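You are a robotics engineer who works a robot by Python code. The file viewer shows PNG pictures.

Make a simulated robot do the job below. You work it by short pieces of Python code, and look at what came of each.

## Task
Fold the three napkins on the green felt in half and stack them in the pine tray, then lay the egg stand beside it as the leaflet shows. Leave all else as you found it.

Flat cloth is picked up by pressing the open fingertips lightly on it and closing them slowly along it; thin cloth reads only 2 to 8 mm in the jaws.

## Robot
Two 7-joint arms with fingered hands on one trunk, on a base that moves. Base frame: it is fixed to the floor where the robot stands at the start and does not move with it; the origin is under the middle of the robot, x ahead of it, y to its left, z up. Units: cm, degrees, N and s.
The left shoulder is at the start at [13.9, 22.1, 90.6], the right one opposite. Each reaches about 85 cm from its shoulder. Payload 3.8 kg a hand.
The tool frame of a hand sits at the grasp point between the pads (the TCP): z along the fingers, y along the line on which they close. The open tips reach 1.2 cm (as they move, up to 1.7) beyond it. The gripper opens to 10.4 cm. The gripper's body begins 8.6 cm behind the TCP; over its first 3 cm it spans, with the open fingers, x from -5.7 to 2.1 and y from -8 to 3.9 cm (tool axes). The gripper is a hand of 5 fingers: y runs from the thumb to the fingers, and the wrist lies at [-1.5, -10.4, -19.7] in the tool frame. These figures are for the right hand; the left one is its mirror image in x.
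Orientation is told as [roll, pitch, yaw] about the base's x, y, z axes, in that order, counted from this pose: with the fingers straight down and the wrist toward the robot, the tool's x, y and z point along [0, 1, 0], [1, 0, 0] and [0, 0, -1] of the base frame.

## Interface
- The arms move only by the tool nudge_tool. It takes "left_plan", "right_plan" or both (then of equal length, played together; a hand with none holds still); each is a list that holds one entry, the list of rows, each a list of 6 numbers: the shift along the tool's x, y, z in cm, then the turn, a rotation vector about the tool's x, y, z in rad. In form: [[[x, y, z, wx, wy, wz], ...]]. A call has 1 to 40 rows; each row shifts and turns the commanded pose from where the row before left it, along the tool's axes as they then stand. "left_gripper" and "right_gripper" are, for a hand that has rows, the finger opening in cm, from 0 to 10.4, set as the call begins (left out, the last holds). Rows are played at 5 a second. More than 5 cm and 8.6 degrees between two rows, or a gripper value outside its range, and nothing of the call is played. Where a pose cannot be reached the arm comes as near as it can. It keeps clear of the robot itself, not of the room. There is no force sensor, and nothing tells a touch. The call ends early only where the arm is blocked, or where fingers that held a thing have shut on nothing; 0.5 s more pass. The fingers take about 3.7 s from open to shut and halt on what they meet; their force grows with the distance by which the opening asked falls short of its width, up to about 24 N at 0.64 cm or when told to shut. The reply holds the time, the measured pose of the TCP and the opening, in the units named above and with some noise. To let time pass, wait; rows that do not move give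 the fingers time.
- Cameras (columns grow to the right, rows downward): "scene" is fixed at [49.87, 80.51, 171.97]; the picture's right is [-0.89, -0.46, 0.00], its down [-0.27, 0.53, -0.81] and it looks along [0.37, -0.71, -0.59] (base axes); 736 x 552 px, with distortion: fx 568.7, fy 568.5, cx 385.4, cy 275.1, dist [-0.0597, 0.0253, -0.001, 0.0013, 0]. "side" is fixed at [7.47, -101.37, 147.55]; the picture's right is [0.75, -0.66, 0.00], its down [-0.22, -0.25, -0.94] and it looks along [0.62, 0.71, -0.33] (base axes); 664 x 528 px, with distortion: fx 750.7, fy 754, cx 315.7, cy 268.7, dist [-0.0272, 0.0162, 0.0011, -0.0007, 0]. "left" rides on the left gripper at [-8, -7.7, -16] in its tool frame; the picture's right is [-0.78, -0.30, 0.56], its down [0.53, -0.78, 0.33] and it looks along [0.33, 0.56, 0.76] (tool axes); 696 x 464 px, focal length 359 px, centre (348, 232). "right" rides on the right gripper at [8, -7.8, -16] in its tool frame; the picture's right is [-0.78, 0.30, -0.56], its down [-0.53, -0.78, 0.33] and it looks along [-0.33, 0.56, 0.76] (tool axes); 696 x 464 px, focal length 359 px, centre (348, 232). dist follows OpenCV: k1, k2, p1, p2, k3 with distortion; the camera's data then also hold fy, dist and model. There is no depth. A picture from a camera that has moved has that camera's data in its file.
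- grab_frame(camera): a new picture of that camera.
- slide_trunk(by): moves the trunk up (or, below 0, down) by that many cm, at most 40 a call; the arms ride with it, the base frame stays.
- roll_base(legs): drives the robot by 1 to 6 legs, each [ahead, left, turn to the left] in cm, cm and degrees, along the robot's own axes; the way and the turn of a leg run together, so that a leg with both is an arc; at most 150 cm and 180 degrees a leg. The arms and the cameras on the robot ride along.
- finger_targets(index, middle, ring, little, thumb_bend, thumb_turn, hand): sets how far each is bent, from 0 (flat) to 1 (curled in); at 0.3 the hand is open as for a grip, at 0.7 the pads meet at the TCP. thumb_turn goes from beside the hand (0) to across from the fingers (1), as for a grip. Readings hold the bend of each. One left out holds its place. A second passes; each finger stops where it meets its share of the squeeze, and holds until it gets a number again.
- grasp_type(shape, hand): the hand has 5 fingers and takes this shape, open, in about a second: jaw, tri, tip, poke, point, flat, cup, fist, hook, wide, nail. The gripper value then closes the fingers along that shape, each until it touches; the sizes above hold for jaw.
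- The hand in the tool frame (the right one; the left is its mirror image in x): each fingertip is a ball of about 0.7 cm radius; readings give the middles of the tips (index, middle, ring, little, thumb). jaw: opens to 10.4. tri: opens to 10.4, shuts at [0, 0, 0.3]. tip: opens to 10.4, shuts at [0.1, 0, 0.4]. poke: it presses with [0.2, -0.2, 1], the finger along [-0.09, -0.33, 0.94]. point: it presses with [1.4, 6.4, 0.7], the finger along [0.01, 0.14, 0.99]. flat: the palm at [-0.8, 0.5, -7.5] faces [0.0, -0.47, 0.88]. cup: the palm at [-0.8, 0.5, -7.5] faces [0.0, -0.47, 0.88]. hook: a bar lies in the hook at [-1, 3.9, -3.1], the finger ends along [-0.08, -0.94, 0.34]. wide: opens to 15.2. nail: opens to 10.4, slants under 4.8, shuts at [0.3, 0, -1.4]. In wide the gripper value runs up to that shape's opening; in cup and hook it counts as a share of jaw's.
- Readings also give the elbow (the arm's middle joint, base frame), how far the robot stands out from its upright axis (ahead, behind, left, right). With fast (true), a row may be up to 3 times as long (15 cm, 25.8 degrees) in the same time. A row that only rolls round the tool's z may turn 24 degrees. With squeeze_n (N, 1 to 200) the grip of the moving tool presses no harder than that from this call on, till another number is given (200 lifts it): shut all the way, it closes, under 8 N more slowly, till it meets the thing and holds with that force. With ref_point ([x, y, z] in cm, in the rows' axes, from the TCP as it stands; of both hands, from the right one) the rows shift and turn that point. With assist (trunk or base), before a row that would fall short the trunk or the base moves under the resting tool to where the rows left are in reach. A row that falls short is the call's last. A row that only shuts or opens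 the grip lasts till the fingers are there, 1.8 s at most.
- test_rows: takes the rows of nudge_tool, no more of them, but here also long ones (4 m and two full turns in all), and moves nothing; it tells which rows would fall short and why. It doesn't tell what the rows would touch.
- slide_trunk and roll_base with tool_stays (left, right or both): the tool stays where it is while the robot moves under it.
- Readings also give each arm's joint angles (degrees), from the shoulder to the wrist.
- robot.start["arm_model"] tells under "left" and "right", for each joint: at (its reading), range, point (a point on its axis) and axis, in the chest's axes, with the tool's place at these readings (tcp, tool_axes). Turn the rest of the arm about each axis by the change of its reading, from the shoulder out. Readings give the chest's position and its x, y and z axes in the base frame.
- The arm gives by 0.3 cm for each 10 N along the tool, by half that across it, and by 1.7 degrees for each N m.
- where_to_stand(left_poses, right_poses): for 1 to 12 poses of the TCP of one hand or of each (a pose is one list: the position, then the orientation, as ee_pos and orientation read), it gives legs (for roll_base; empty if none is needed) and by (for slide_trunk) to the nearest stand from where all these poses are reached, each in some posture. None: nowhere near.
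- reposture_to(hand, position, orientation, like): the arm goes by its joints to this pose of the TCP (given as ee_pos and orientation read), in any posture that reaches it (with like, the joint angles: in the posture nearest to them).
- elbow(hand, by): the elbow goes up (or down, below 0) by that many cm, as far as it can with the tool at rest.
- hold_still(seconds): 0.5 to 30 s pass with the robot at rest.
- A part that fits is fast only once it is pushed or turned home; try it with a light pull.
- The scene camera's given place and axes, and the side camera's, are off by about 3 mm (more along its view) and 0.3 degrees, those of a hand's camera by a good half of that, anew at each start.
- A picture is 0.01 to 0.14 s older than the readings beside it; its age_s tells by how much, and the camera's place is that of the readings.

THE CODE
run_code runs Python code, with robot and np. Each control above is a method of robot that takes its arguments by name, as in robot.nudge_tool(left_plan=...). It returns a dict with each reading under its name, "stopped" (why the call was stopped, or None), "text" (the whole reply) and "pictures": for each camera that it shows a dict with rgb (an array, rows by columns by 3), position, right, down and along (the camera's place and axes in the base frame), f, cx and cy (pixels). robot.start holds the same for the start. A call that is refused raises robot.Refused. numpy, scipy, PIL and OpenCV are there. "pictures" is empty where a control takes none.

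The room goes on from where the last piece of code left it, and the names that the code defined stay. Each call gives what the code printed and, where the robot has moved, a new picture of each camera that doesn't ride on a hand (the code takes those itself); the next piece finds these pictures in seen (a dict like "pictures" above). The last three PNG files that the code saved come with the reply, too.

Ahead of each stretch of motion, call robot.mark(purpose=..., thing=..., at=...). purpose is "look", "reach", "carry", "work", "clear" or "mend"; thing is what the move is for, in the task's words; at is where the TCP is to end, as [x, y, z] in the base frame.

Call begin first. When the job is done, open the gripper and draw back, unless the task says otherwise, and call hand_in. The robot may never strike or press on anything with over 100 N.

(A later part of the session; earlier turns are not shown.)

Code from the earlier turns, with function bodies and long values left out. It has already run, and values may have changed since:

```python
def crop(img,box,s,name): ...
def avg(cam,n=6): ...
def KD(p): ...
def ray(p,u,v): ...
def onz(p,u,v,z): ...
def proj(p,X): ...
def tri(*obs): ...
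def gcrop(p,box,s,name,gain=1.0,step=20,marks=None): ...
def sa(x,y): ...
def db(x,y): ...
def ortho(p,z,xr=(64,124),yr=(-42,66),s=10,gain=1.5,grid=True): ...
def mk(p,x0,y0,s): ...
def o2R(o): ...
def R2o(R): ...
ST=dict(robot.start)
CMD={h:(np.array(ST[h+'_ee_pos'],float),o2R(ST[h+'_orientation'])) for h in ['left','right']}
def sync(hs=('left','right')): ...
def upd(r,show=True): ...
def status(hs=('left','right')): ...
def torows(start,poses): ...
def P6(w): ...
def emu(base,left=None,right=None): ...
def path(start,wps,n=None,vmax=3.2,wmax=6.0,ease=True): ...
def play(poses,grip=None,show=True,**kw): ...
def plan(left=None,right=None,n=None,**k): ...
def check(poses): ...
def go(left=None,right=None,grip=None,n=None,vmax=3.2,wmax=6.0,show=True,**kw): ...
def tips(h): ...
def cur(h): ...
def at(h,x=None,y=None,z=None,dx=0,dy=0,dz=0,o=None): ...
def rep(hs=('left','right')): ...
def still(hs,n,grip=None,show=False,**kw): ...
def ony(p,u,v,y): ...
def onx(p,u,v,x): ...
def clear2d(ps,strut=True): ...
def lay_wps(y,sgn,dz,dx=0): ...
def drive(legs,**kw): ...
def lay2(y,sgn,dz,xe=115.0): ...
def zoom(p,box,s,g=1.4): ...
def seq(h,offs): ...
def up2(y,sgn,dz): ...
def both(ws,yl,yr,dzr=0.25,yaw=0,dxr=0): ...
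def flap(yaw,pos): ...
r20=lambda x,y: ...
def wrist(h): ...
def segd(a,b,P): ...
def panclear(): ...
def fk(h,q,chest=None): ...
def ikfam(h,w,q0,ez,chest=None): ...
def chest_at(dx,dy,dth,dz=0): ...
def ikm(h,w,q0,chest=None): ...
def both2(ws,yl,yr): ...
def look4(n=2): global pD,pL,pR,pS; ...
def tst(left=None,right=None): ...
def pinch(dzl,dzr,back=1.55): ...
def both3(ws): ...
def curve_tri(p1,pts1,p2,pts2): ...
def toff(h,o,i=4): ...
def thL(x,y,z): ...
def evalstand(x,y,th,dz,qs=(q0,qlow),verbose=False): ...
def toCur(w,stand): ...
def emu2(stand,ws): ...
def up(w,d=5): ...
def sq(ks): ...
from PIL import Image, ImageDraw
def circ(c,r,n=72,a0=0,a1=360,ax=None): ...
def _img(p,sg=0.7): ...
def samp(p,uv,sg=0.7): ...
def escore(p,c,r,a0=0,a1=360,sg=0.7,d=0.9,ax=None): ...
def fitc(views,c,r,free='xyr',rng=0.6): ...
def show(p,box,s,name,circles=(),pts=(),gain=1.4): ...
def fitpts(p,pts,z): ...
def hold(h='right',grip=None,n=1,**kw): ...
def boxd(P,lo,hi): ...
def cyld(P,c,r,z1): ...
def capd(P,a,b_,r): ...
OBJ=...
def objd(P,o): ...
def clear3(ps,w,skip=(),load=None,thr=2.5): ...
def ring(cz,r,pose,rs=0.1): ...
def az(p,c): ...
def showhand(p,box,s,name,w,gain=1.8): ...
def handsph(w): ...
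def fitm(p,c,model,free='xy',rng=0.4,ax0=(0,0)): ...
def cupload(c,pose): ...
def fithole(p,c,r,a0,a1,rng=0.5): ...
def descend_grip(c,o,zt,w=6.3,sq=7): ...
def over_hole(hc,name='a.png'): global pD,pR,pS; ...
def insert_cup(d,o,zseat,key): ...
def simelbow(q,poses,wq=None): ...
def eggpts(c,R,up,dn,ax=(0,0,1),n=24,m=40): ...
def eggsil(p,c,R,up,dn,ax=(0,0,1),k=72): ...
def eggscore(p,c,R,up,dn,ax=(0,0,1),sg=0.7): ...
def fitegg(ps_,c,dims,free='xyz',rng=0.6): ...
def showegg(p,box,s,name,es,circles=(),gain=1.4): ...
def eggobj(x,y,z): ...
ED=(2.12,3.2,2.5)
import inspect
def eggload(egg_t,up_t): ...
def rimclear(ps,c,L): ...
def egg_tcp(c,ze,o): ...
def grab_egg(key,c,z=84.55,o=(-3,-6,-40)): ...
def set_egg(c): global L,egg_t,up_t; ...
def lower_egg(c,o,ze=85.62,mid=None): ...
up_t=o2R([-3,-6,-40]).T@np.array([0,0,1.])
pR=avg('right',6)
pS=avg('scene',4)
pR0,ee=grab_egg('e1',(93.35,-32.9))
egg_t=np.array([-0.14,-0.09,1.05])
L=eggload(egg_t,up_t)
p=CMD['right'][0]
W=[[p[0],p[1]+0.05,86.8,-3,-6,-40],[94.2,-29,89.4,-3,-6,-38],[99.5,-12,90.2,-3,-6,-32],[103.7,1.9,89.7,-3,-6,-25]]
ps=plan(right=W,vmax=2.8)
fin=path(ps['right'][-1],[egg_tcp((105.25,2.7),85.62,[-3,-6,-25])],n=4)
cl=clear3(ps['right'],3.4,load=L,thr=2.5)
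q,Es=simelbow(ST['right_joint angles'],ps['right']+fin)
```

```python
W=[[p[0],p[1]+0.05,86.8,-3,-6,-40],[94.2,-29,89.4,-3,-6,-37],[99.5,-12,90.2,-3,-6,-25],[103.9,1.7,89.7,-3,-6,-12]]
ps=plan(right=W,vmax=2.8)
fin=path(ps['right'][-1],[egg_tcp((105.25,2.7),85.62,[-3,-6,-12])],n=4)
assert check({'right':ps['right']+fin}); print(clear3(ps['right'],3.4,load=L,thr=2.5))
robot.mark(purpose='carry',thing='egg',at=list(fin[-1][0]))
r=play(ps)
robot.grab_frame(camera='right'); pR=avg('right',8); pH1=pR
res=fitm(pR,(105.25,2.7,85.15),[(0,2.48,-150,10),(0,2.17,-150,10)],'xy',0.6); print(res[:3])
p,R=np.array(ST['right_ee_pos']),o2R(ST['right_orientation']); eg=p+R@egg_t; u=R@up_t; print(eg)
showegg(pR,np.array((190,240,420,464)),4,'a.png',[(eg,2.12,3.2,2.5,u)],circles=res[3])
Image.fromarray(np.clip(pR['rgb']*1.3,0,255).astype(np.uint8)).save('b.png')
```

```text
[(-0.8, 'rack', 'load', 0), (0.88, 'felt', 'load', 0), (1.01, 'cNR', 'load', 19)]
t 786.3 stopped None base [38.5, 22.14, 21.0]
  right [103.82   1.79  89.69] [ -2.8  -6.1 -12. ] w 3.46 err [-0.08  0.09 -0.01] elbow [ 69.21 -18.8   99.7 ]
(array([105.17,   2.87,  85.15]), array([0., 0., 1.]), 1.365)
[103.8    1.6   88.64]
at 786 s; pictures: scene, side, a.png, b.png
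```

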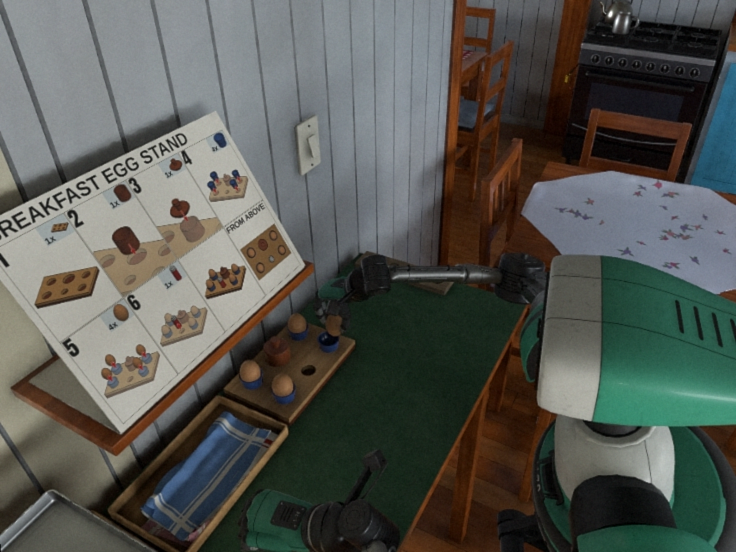

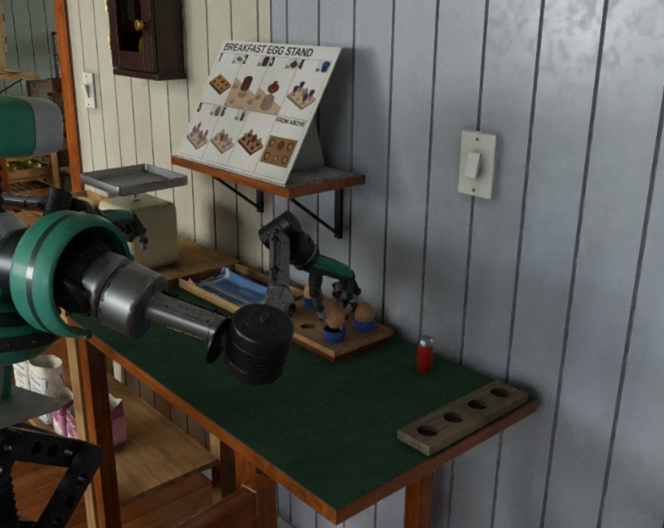

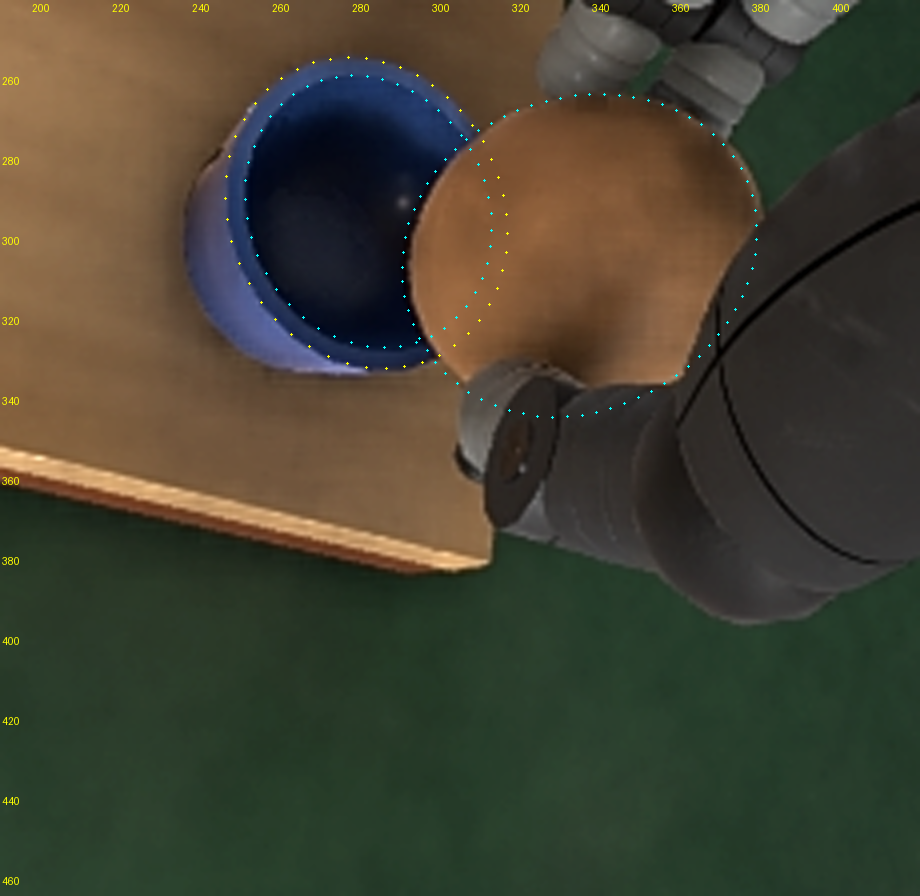

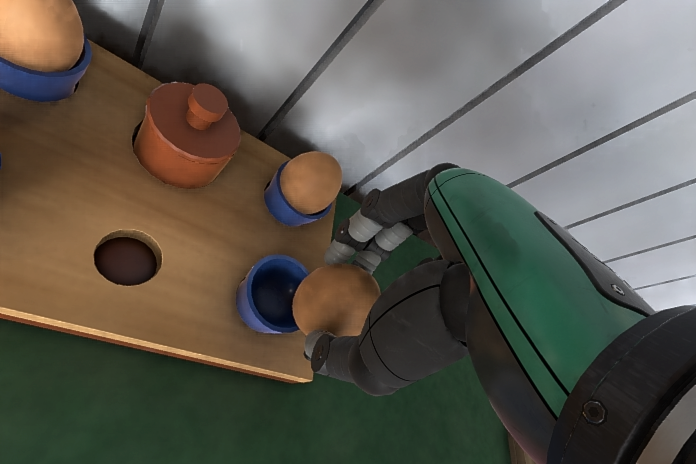

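```python
egg_t=np.array([-0.23,-0.08,1.05]); L=eggload(egg_t,up_t)
c=(105.19,2.84); OBJ['cNR']=[('cyl',c,2.48,85.15)]
lower_egg(c,[-3,-6,-12])
pH2=avg('right',6)
```

```text
[[105.3    3.12  88.64  -3.    -6.   -12.  ]
 [105.3    3.12  86.66  -3.    -6.   -12.  ]] True [np.float64(1.01), np.float64(1.02), np.float64(1.07), np.float64(0.9), np.float64(0.54), np.float64(0.18), np.float64(0.01), np.float64(-0.01)] [(0.16, 'cNR', 'thumb', 7)]
t 788.2 stopped None base [38.51, 22.14, 21.0]
  right [105.24   3.21  86.69] [ -2.8  -6.1 -12.1] w 3.42 err [-0.06  0.09  0.03] elbow [ 70.09 -17.11  97.42]
[[107.59   3.56  86.5 ]
 [107.29   1.81  86.62]
 [103.52   1.27  93.13]
 [103.25   0.2   93.63]
 [102.55   3.8   86.03]]
at 788 s; pictures: scene, side, a.png, b.png
```

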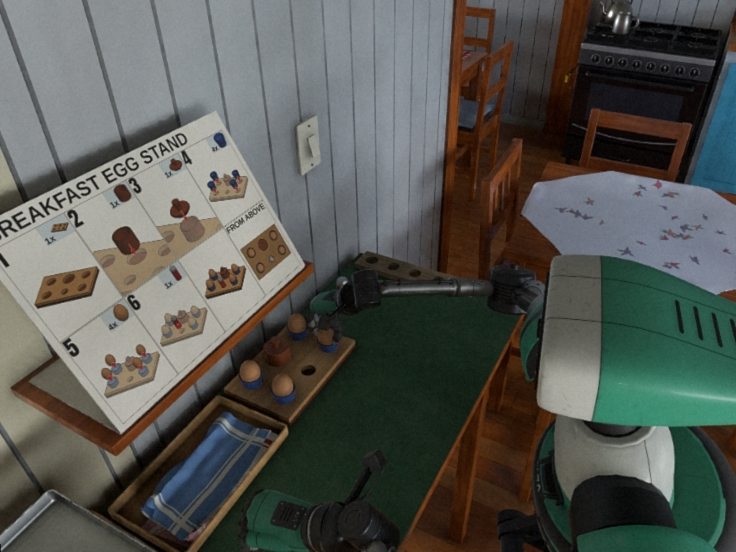

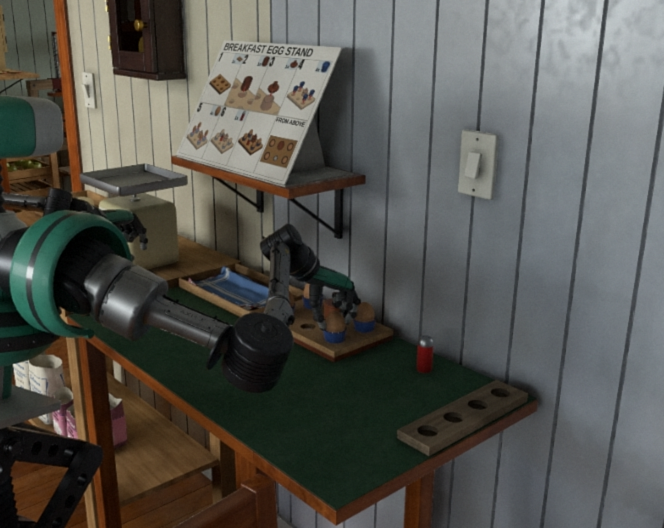

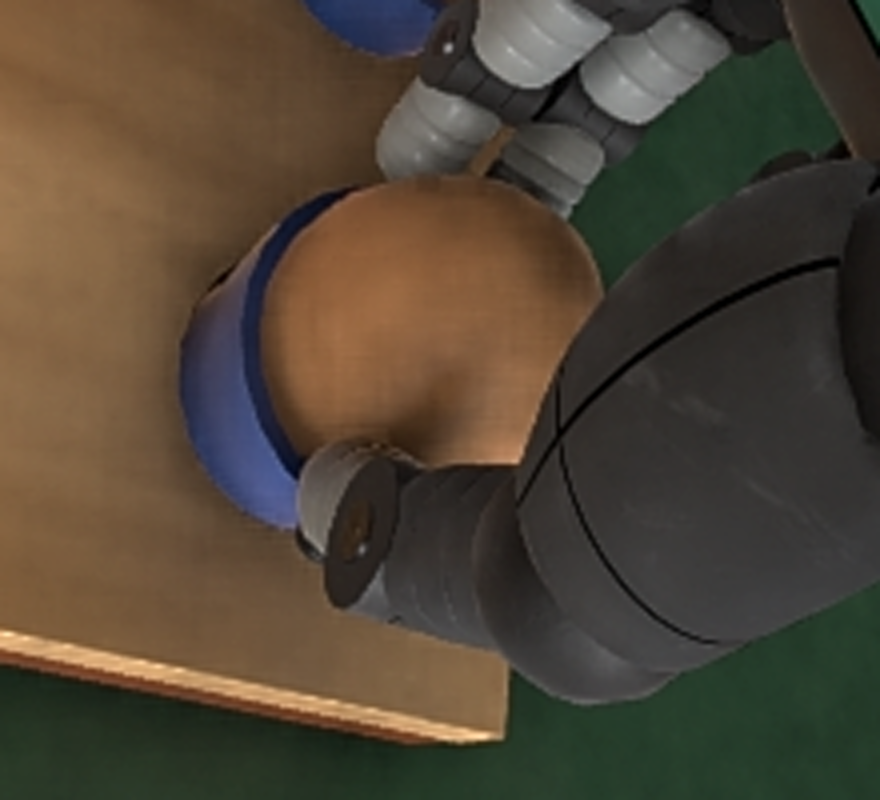

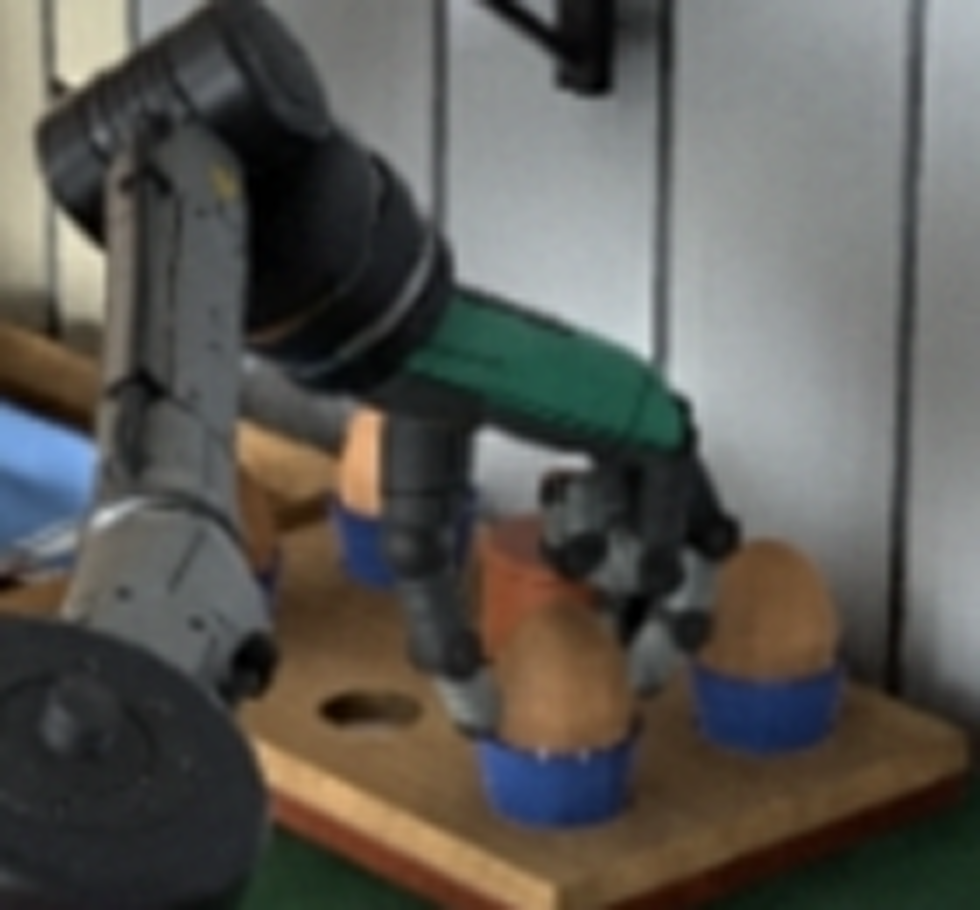

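```python
for pp in (pH1,pH2):
    print(fitc([(pp,0,360)],(105.1,11.5,82.75),1.62,'xyr',0.5), fithole(pp,(105.1,11.5,82.75),1.62,-75,35))
r1=fitc([(pH1,0,360)],(105.1,11.5,82.75),1.62,'xyr',0.5)
show(pH1,np.array((70,200,190,310)),8,'a.png',[(r1[0],r1[1])])
pD=avg('side',10)
gcrop(pD,(400,325,450,385),14,'b.png',1.8,10)
gcrop(pS,(320,265,370,315),16,'c.png',1.8,10)
```

```text
(array([105.19,  11.34,  82.75]), 1.62, 2.26) (array([105.18,  11.33,  82.75]), 1.62, 4.63)
(array([105.17,  11.29,  82.75]), 1.63, 2.19) (array([105.17,  11.3 ,  82.75]), 1.62, 4.65)
at 788 s; pictures: a.png, b.png, c.png
```

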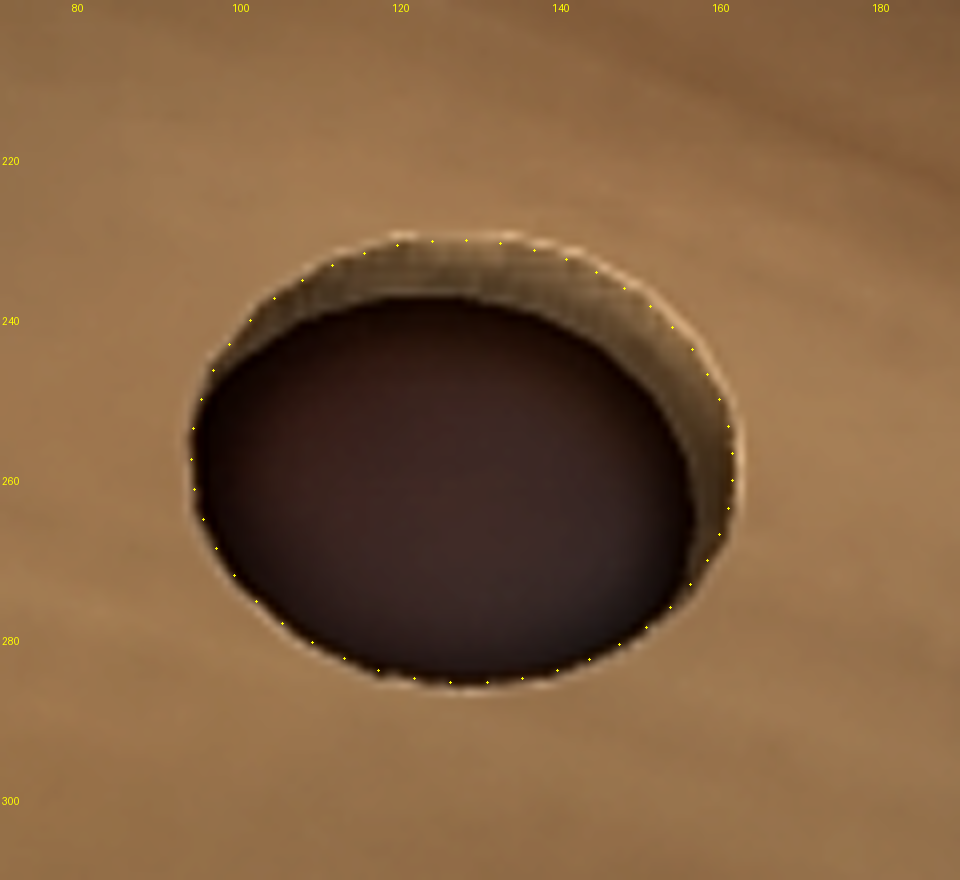

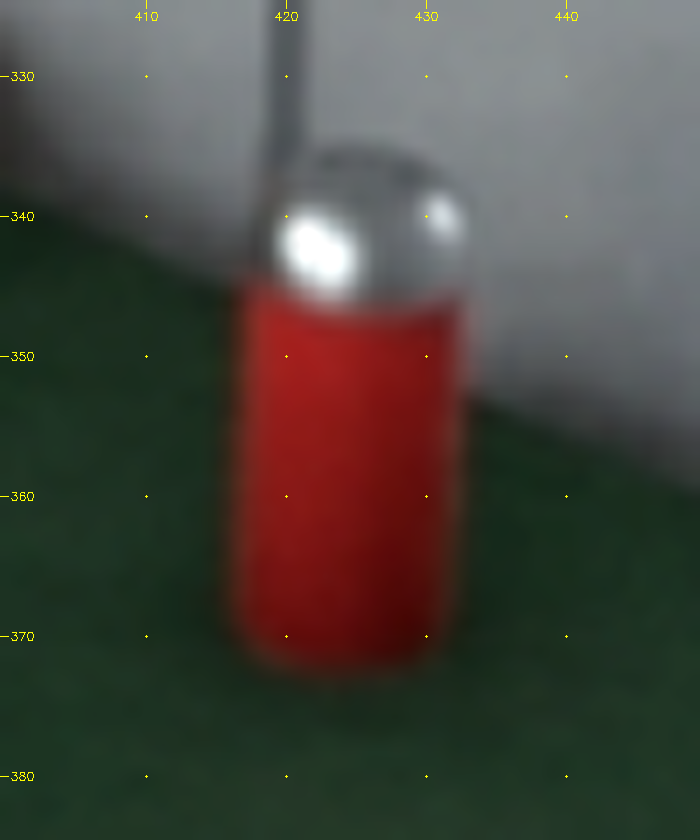

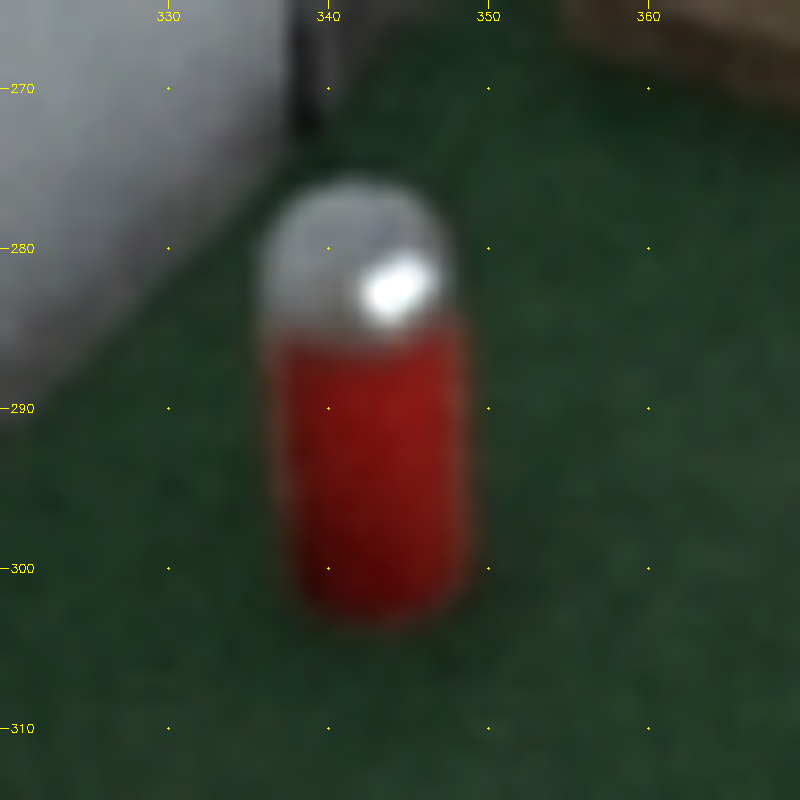

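```python
OBJ['eNR']=eggobj(105.19,2.84,85.65)
for pit in (-1,-4):
  for yaw in (-30,-20,-10,0,15,25):
    o=[-1,pit,yaw]; R=o2R(o)
    a=clear3([(np.array([105.18,11.32,z]),R) for z in (86.0,87,88.2)],4.3,thr=3,skip=('board','shaker'))
    b=clear3([(np.array([112.4,-15.5,z]),R) for z in (84.9,87,89.5)],4.6,thr=3,skip=('shaker',))
    print(pit,yaw,a,b)
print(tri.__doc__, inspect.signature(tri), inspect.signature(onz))
print(onz(pD,(423.7,369.3),80.42), onz(pS,(343.3,299.6),80.42))
```

```text
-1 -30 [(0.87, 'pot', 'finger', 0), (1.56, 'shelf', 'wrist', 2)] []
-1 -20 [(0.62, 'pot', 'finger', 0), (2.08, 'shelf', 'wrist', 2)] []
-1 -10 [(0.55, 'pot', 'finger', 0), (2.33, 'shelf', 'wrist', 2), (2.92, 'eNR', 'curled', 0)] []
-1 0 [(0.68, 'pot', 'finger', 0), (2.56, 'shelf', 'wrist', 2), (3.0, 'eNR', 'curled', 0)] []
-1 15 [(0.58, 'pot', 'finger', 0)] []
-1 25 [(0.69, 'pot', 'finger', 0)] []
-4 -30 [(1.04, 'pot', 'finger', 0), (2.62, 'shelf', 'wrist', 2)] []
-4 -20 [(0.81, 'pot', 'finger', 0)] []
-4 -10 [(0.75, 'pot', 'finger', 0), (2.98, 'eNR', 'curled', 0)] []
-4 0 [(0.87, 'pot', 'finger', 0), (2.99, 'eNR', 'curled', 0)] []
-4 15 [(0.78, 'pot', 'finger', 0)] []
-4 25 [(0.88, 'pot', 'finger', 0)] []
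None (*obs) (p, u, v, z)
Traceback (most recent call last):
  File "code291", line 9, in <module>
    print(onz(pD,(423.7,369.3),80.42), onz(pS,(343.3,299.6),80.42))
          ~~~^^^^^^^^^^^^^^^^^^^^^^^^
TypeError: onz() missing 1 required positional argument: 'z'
at 788 s; pictures: none, as the robot has not moved
```

```python
print(onz(pD,423.7,369.3,80.42), onz(pS,343.3,299.6,80.42))
oS=[-1,-3,-5]
p=CMD['right'][0]
W=[[p[0]-0.1,p[1]-0.4,88.8,-3,-6,-12],[106.0,-1.0,90.9,-3,-6,-11],[110.5,-11,90.9,-2,-4,-7],[112.3,-15.4,89.4]+oS]
ps=plan(right=W,vmax=2.8)
print(len(ps['right']),check(ps)); cl=clear3(ps['right'],6.0,thr=2.2); print(cl)
q,Es=simelbow(ST['right_joint angles'],ps['right']); print(q,Es[::3])
assert cl[0][0]>0.4
robot.mark(purpose='clear',thing='egg',at=list(CMD['right'][0]))
r=hold(grip=5.9,n=1)
robot.grab_frame(camera='right'); pR=avg('right',4)
gcrop(pR,(230,220,450,420),3,'c.png',1.4,0)
robot.mark(purpose='reach',thing='shaker',at=[112.4,-15.5,85.1])
r=play(ps)
robot.grab_frame(camera='right'); pR=avg('right',8); pS=avg('scene',4); pK1=pR
show(pR,np.array((220,230,420,400)),5,'a.png',[((112.4,-15.5,80.42),1.47),((112.4,-15.5,85.7),1.47)])
gcrop(pS,(200,280,370,430),5,'b.png',1.5,0)
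```

```text
[110.9  -16.04  80.42] [112.14 -15.62  80.42]
12 True
[(0.69, 'eNR', 'thumb', 0), (0.95, 'cNR', 'thumb', 0), (1.46, 'eFR', 'finger', 0), (2.02, 'shaker', 'thumb', 11), (2.12, 'cFR', 'finger', 0)]
[ 37.8   74.32  -8.3   78.76  59.31 -65.84  18.09] [[ 70.18 -17.07  97.52]
 [ 69.21 -18.91 100.29]
 [ 67.86 -20.4  102.6 ]
 [ 68.53 -19.85 101.99]]
t 789.9 stopped None base [38.51, 22.14, 21.0]
  right [105.26   3.2   86.68] [ -2.8  -6.1 -12.1] w 6.0 err [-0.04  0.08  0.02] elbow [ 70.09 -17.11  97.42]
t 792.8 stopped None base [38.51, 22.14, 21.0]
  right [112.22 -15.34  89.44] [-1.  -3.1 -5.1] w 6.0 err [-0.08  0.06  0.04] elbow [ 68.71 -19.71 101.81]
at 793 s; pictures: scene, side, c.png, a.png, b.png
```

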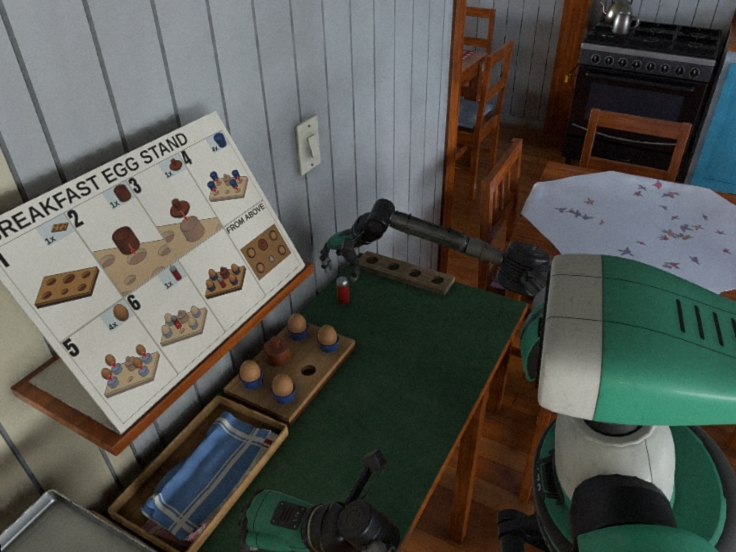

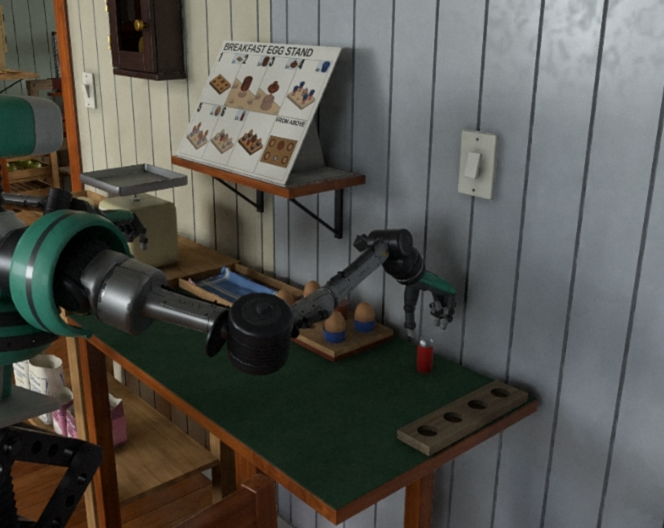

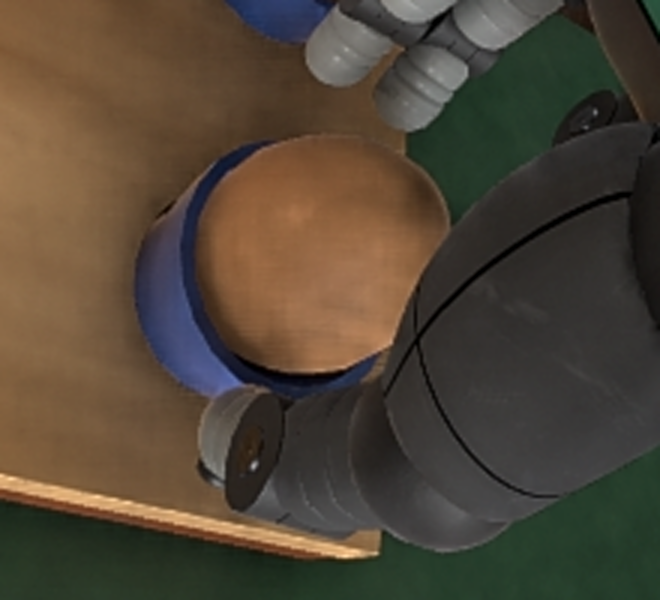

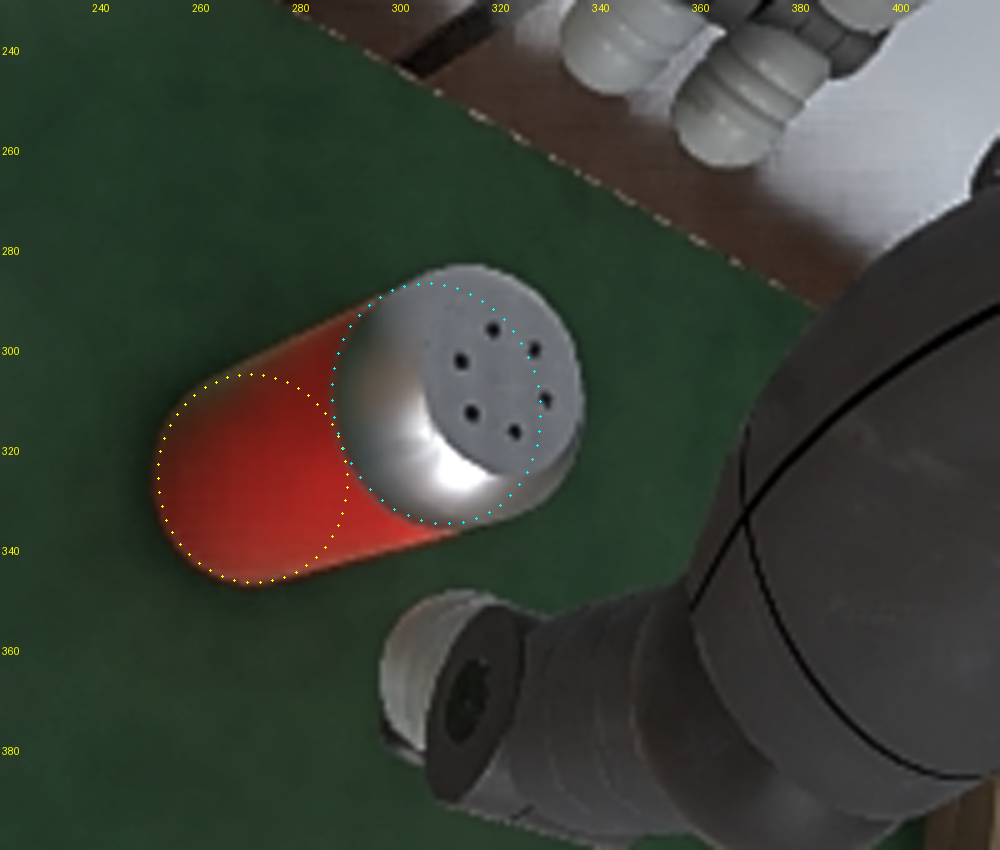

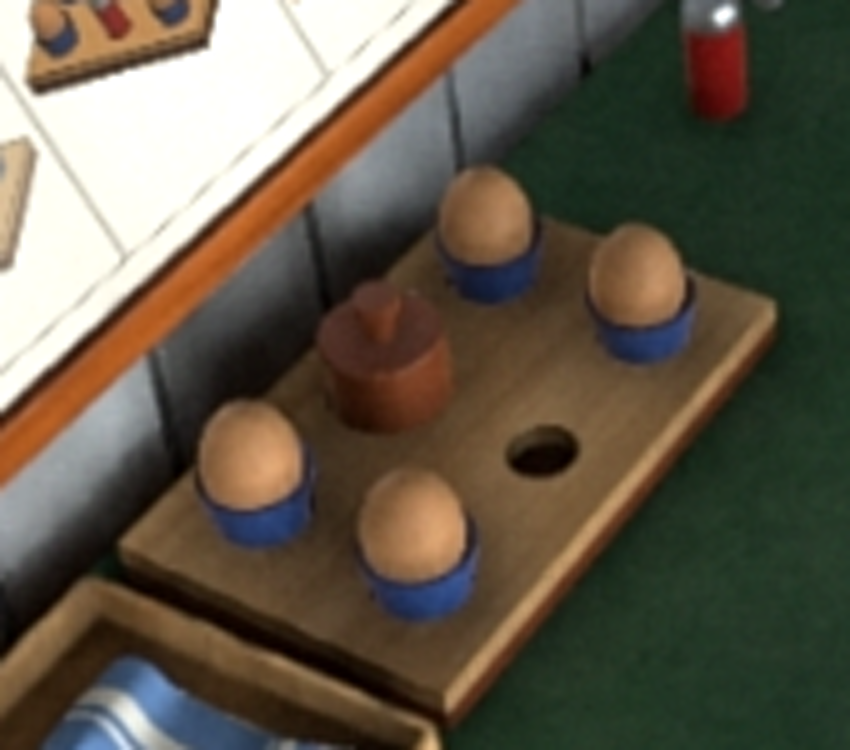

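```python
a=az(pR,(112.4,-15.5)); print(a)
b=fitc([(pR,a-85,a+85)],(112.4,-15.5,80.42),1.5,'xyr',0.3); print(b)
from scipy import ndimage as ndi
def capholes(p,c0,rad=16):
    g=p['rgb'].astype(float).mean(2); d=ndi.gaussian_filter(g,3.0)-ndi.gaussian_filter(g,1.0)
    u0,v0=c0; V,U=np.mgrid[:g.shape[0],:g.shape[1]]; m=(np.hypot(U-u0,V-v0)<rad)&(d==ndi.maximum_filter(d,7))
    idx=np.argwhere(m); idx=idx[np.argsort(-d[m])][:6]; out=[]
    for v,u in idx:
        w=np.clip(d[v-2:v+3,u-2:u+3]-0.3*d[v,u],0,None); out.append([(w*U[v-2:v+3,u-2:u+3]).sum()/w.sum(),(w*V[v-2:v+3,u-2:u+3]).sum()/w.sum(),d[v,u]])
    return np.array(out)
H=capholes(pR,(320,306)); print(H)
for z in (87.2,87.4,87.6,87.8):
    X=np.array([onz(pR,u,v,z) for u,v,_ in H]); print(z,X.mean(0),np.linalg.norm(X-X.mean(0),axis=1))
for z in (85.5,85.7,85.9): print(fitc([(pR,a-80,a+80)],(112.4,-15.5,z),1.5,'xyr',0.3))
show(pR,np.array((240,270,350,360)),9,'a.png',[(b[0],b[1]),((b[0][0],b[0][1],85.7),b[1])])
```

```text
131.5277336947966
(array([112.4 , -15.44,  80.42]), 1.51, 1.61)
[[313.1  319.58  39.02]
 [313.9  312.26  33.78]
 [311.79 301.82  32.97]
 [318.16 295.51  29.06]
 [322.49 315.93  25.9 ]
 [326.48 299.5   25.05]]
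87.2 [112.16 -15.36  87.2 ] [0.79 0.4  0.48 0.7  0.57 0.81]
87.4 [112.08 -15.26  87.4 ] [0.78 0.4  0.48 0.69 0.56 0.8 ]
87.6 [111.99 -15.16  87.6 ] [0.77 0.39 0.47 0.69 0.55 0.79]
87.8 [111.9  -15.06  87.8 ] [0.77 0.39 0.47 0.68 0.55 0.78]
(array([112.51, -15.67,  85.5 ]), 1.57, 1.43)
(array([112.43, -15.58,  85.7 ]), 1.56, 1.43)
(array([112.35, -15.49,  85.9 ]), 1.54, 1.43)
at 793 s; pictures: a.png
```

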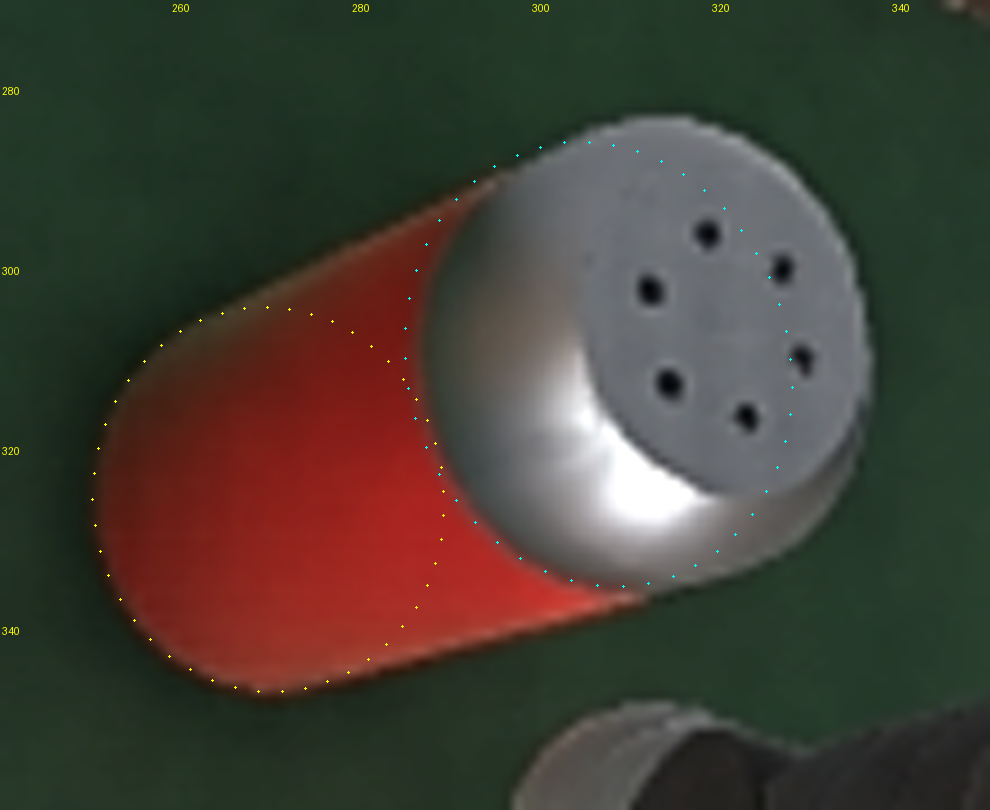

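```python
OBJ['shaker']=[('cyl',(112.38,-15.47),1.51,87.2)]
ps=plan(right=[[112.47,-15.44,85.1]+oS],n=5)
print(clear3(ps['right'],4.5,thr=1.5)); assert check(ps)
play(ps,grip=4.5)
robot.grab_frame(camera='right'); pK2=avg('right',6)
hold(grip=0,n=1,squeeze_n=5)
print(tips('right'))
robot.grab_frame(camera='right'); pK3=avg('right',6)
I1=show(pK2,np.array((260,240,400,370)),4,None,[((112.38,-15.47,80.42),1.51),((112.38,-15.47,85.85),1.51)])
I2=show(pK3,np.array((260,240,400,370)),4,None,[((112.38,-15.47,80.42),1.51),((112.38,-15.47,85.85),1.51)])
Image.fromarray(np.hstack([np.array(I1),np.array(I2)])).save('a.png')
pD=avg('side',6); gcrop(pD,(390,290,470,385),10,'b.png',1.8,10)
```

```text
[(0.53, 'shaker', 'thumb', 4)]
t 794.2 stopped None base [38.51, 22.14, 21.0]
  right [112.36 -15.43  85.1 ] [-1.  -3.1 -5.1] w 4.52 err [-0.11  0.01  0.  ] elbow [ 68.3  -19.51 100.6 ]
t 795.9 stopped None base [38.51, 22.14, 21.0]
  right [112.35 -15.43  85.15] [-1.1 -3.1 -5.1] w 2.32 err [-0.12  0.01  0.05] elbow [ 68.31 -19.61 100.61]
[[114.26 -14.71  84.82]
 [114.08 -16.54  84.94]
 [111.05 -17.76  91.18]
 [110.9  -18.78  91.81]
 [110.25 -15.28  84.69]]
at 796 s; pictures: scene, side, a.png, b.png
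```

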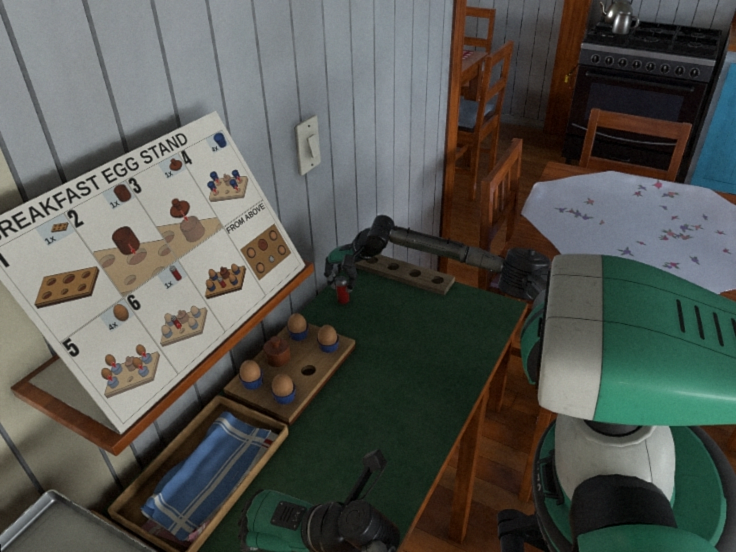

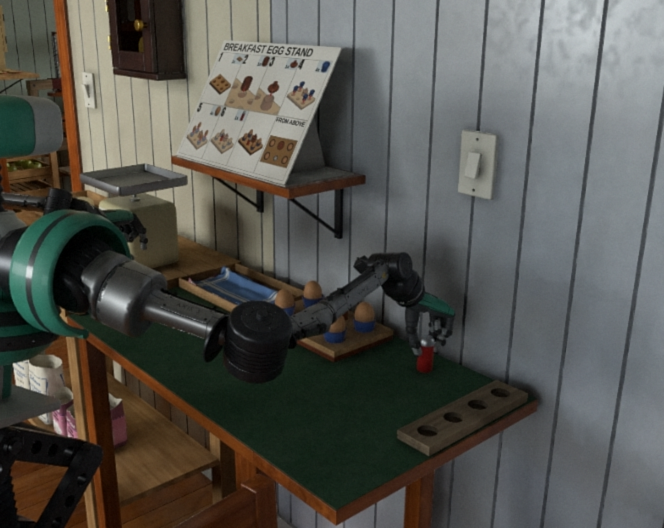

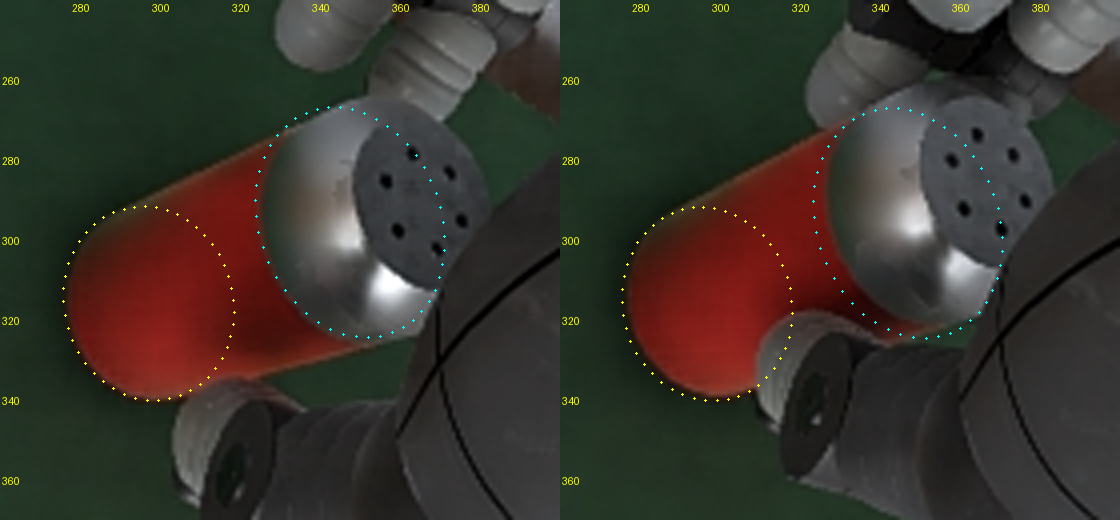

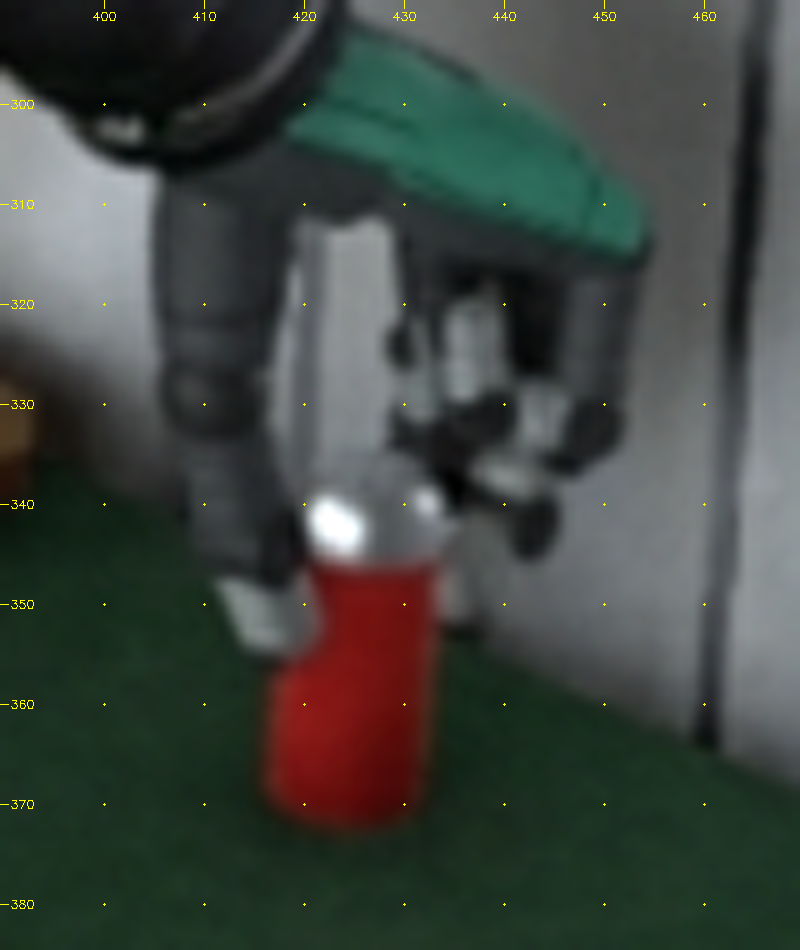

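```python
p,R=np.array(ST['right_ee_pos']),o2R(ST['right_orientation'])
bot_t=R.T@(np.array([112.38,-15.47,80.42])-p); print(bot_t)
L=ring(np.array([112.38,-15.47,80.42]),1.52,(p,R))+[(R.T@(np.array([112.5,-15.47,z])-p),1.52) for z in (82,83.5,85,86)]
OBJ.pop('shaker',None)
p=CMD['right'][0]
W=[[p[0]-0.1,p[1]+0.05,86.8]+oS,[108.5,-12,88.5,-1,-3.5,-5],[99.0,-4,88.8,-1,-4,-5],[97.3,4.5,88.7,-1,-4.5,-5],[99.8,9.8,88.4,-1,-5,-5],[103.2,10.2,88.1,-1,-5,-5]]
ps=plan(right=W,vmax=2.6)
print(len(ps['right']),check(ps)); cl=clear3(ps['right'],2.4,load=L,thr=2.8,skip=('felt',)); print(cl)
q,Es=simelbow(ST['right_joint angles'],ps['right']); print(q,Es[::3])
assert cl[0][0]>0.4
robot.mark(purpose='carry',thing='shaker',at=[105.2,11.35,86.25])
r=play(ps)
robot.grab_frame(camera='right'); pK4=avg('right',10); pD=avg('side',8); pS=avg('scene',8)
p,R=np.array(ST['right_ee_pos']),o2R(ST['right_orientation']); b=p+R@bot_t; print(b)
show(pK4,np.array((220,240,400,390)),5,'a.png',[(b,1.51),(b+[0,0,5.43],1.51),((105.18,11.32,82.75),1.62)])
gcrop(pD,(255,255,375,355),8,'b.png',1.8,0)
gcrop(pS,(260,320,350,410),9,'c.png',1.5,0)
```

```text
[ 0.05 -0.22  4.72]
21 True
[(0.48, 'board', 'load', 20)]
[-23.4  121.28  23.99 114.92  60.15 -55.37  87.27] [[ 68.48 -19.45 100.57]
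 [ 67.82 -20.26 102.01]
 [ 63.86 -22.33 102.39]
 [ 61.16 -22.17  98.44]
 [ 63.2  -22.31 101.21]
 [ 69.42 -18.23 117.06]
 [ 72.2  -14.74 119.35]]
t 800.6 stopped None base [38.51, 22.14, 21.0]
  right [103.14  10.34  88.13] [-0.7 -4.9 -4.8] w 2.28 err [-0.06  0.14  0.03] elbow [ 71.99 -14.52  95.9 ]
[103.32  10.32  83.4 ]
at 801 s; pictures: scene, side, a.png, b.png, c.png
```

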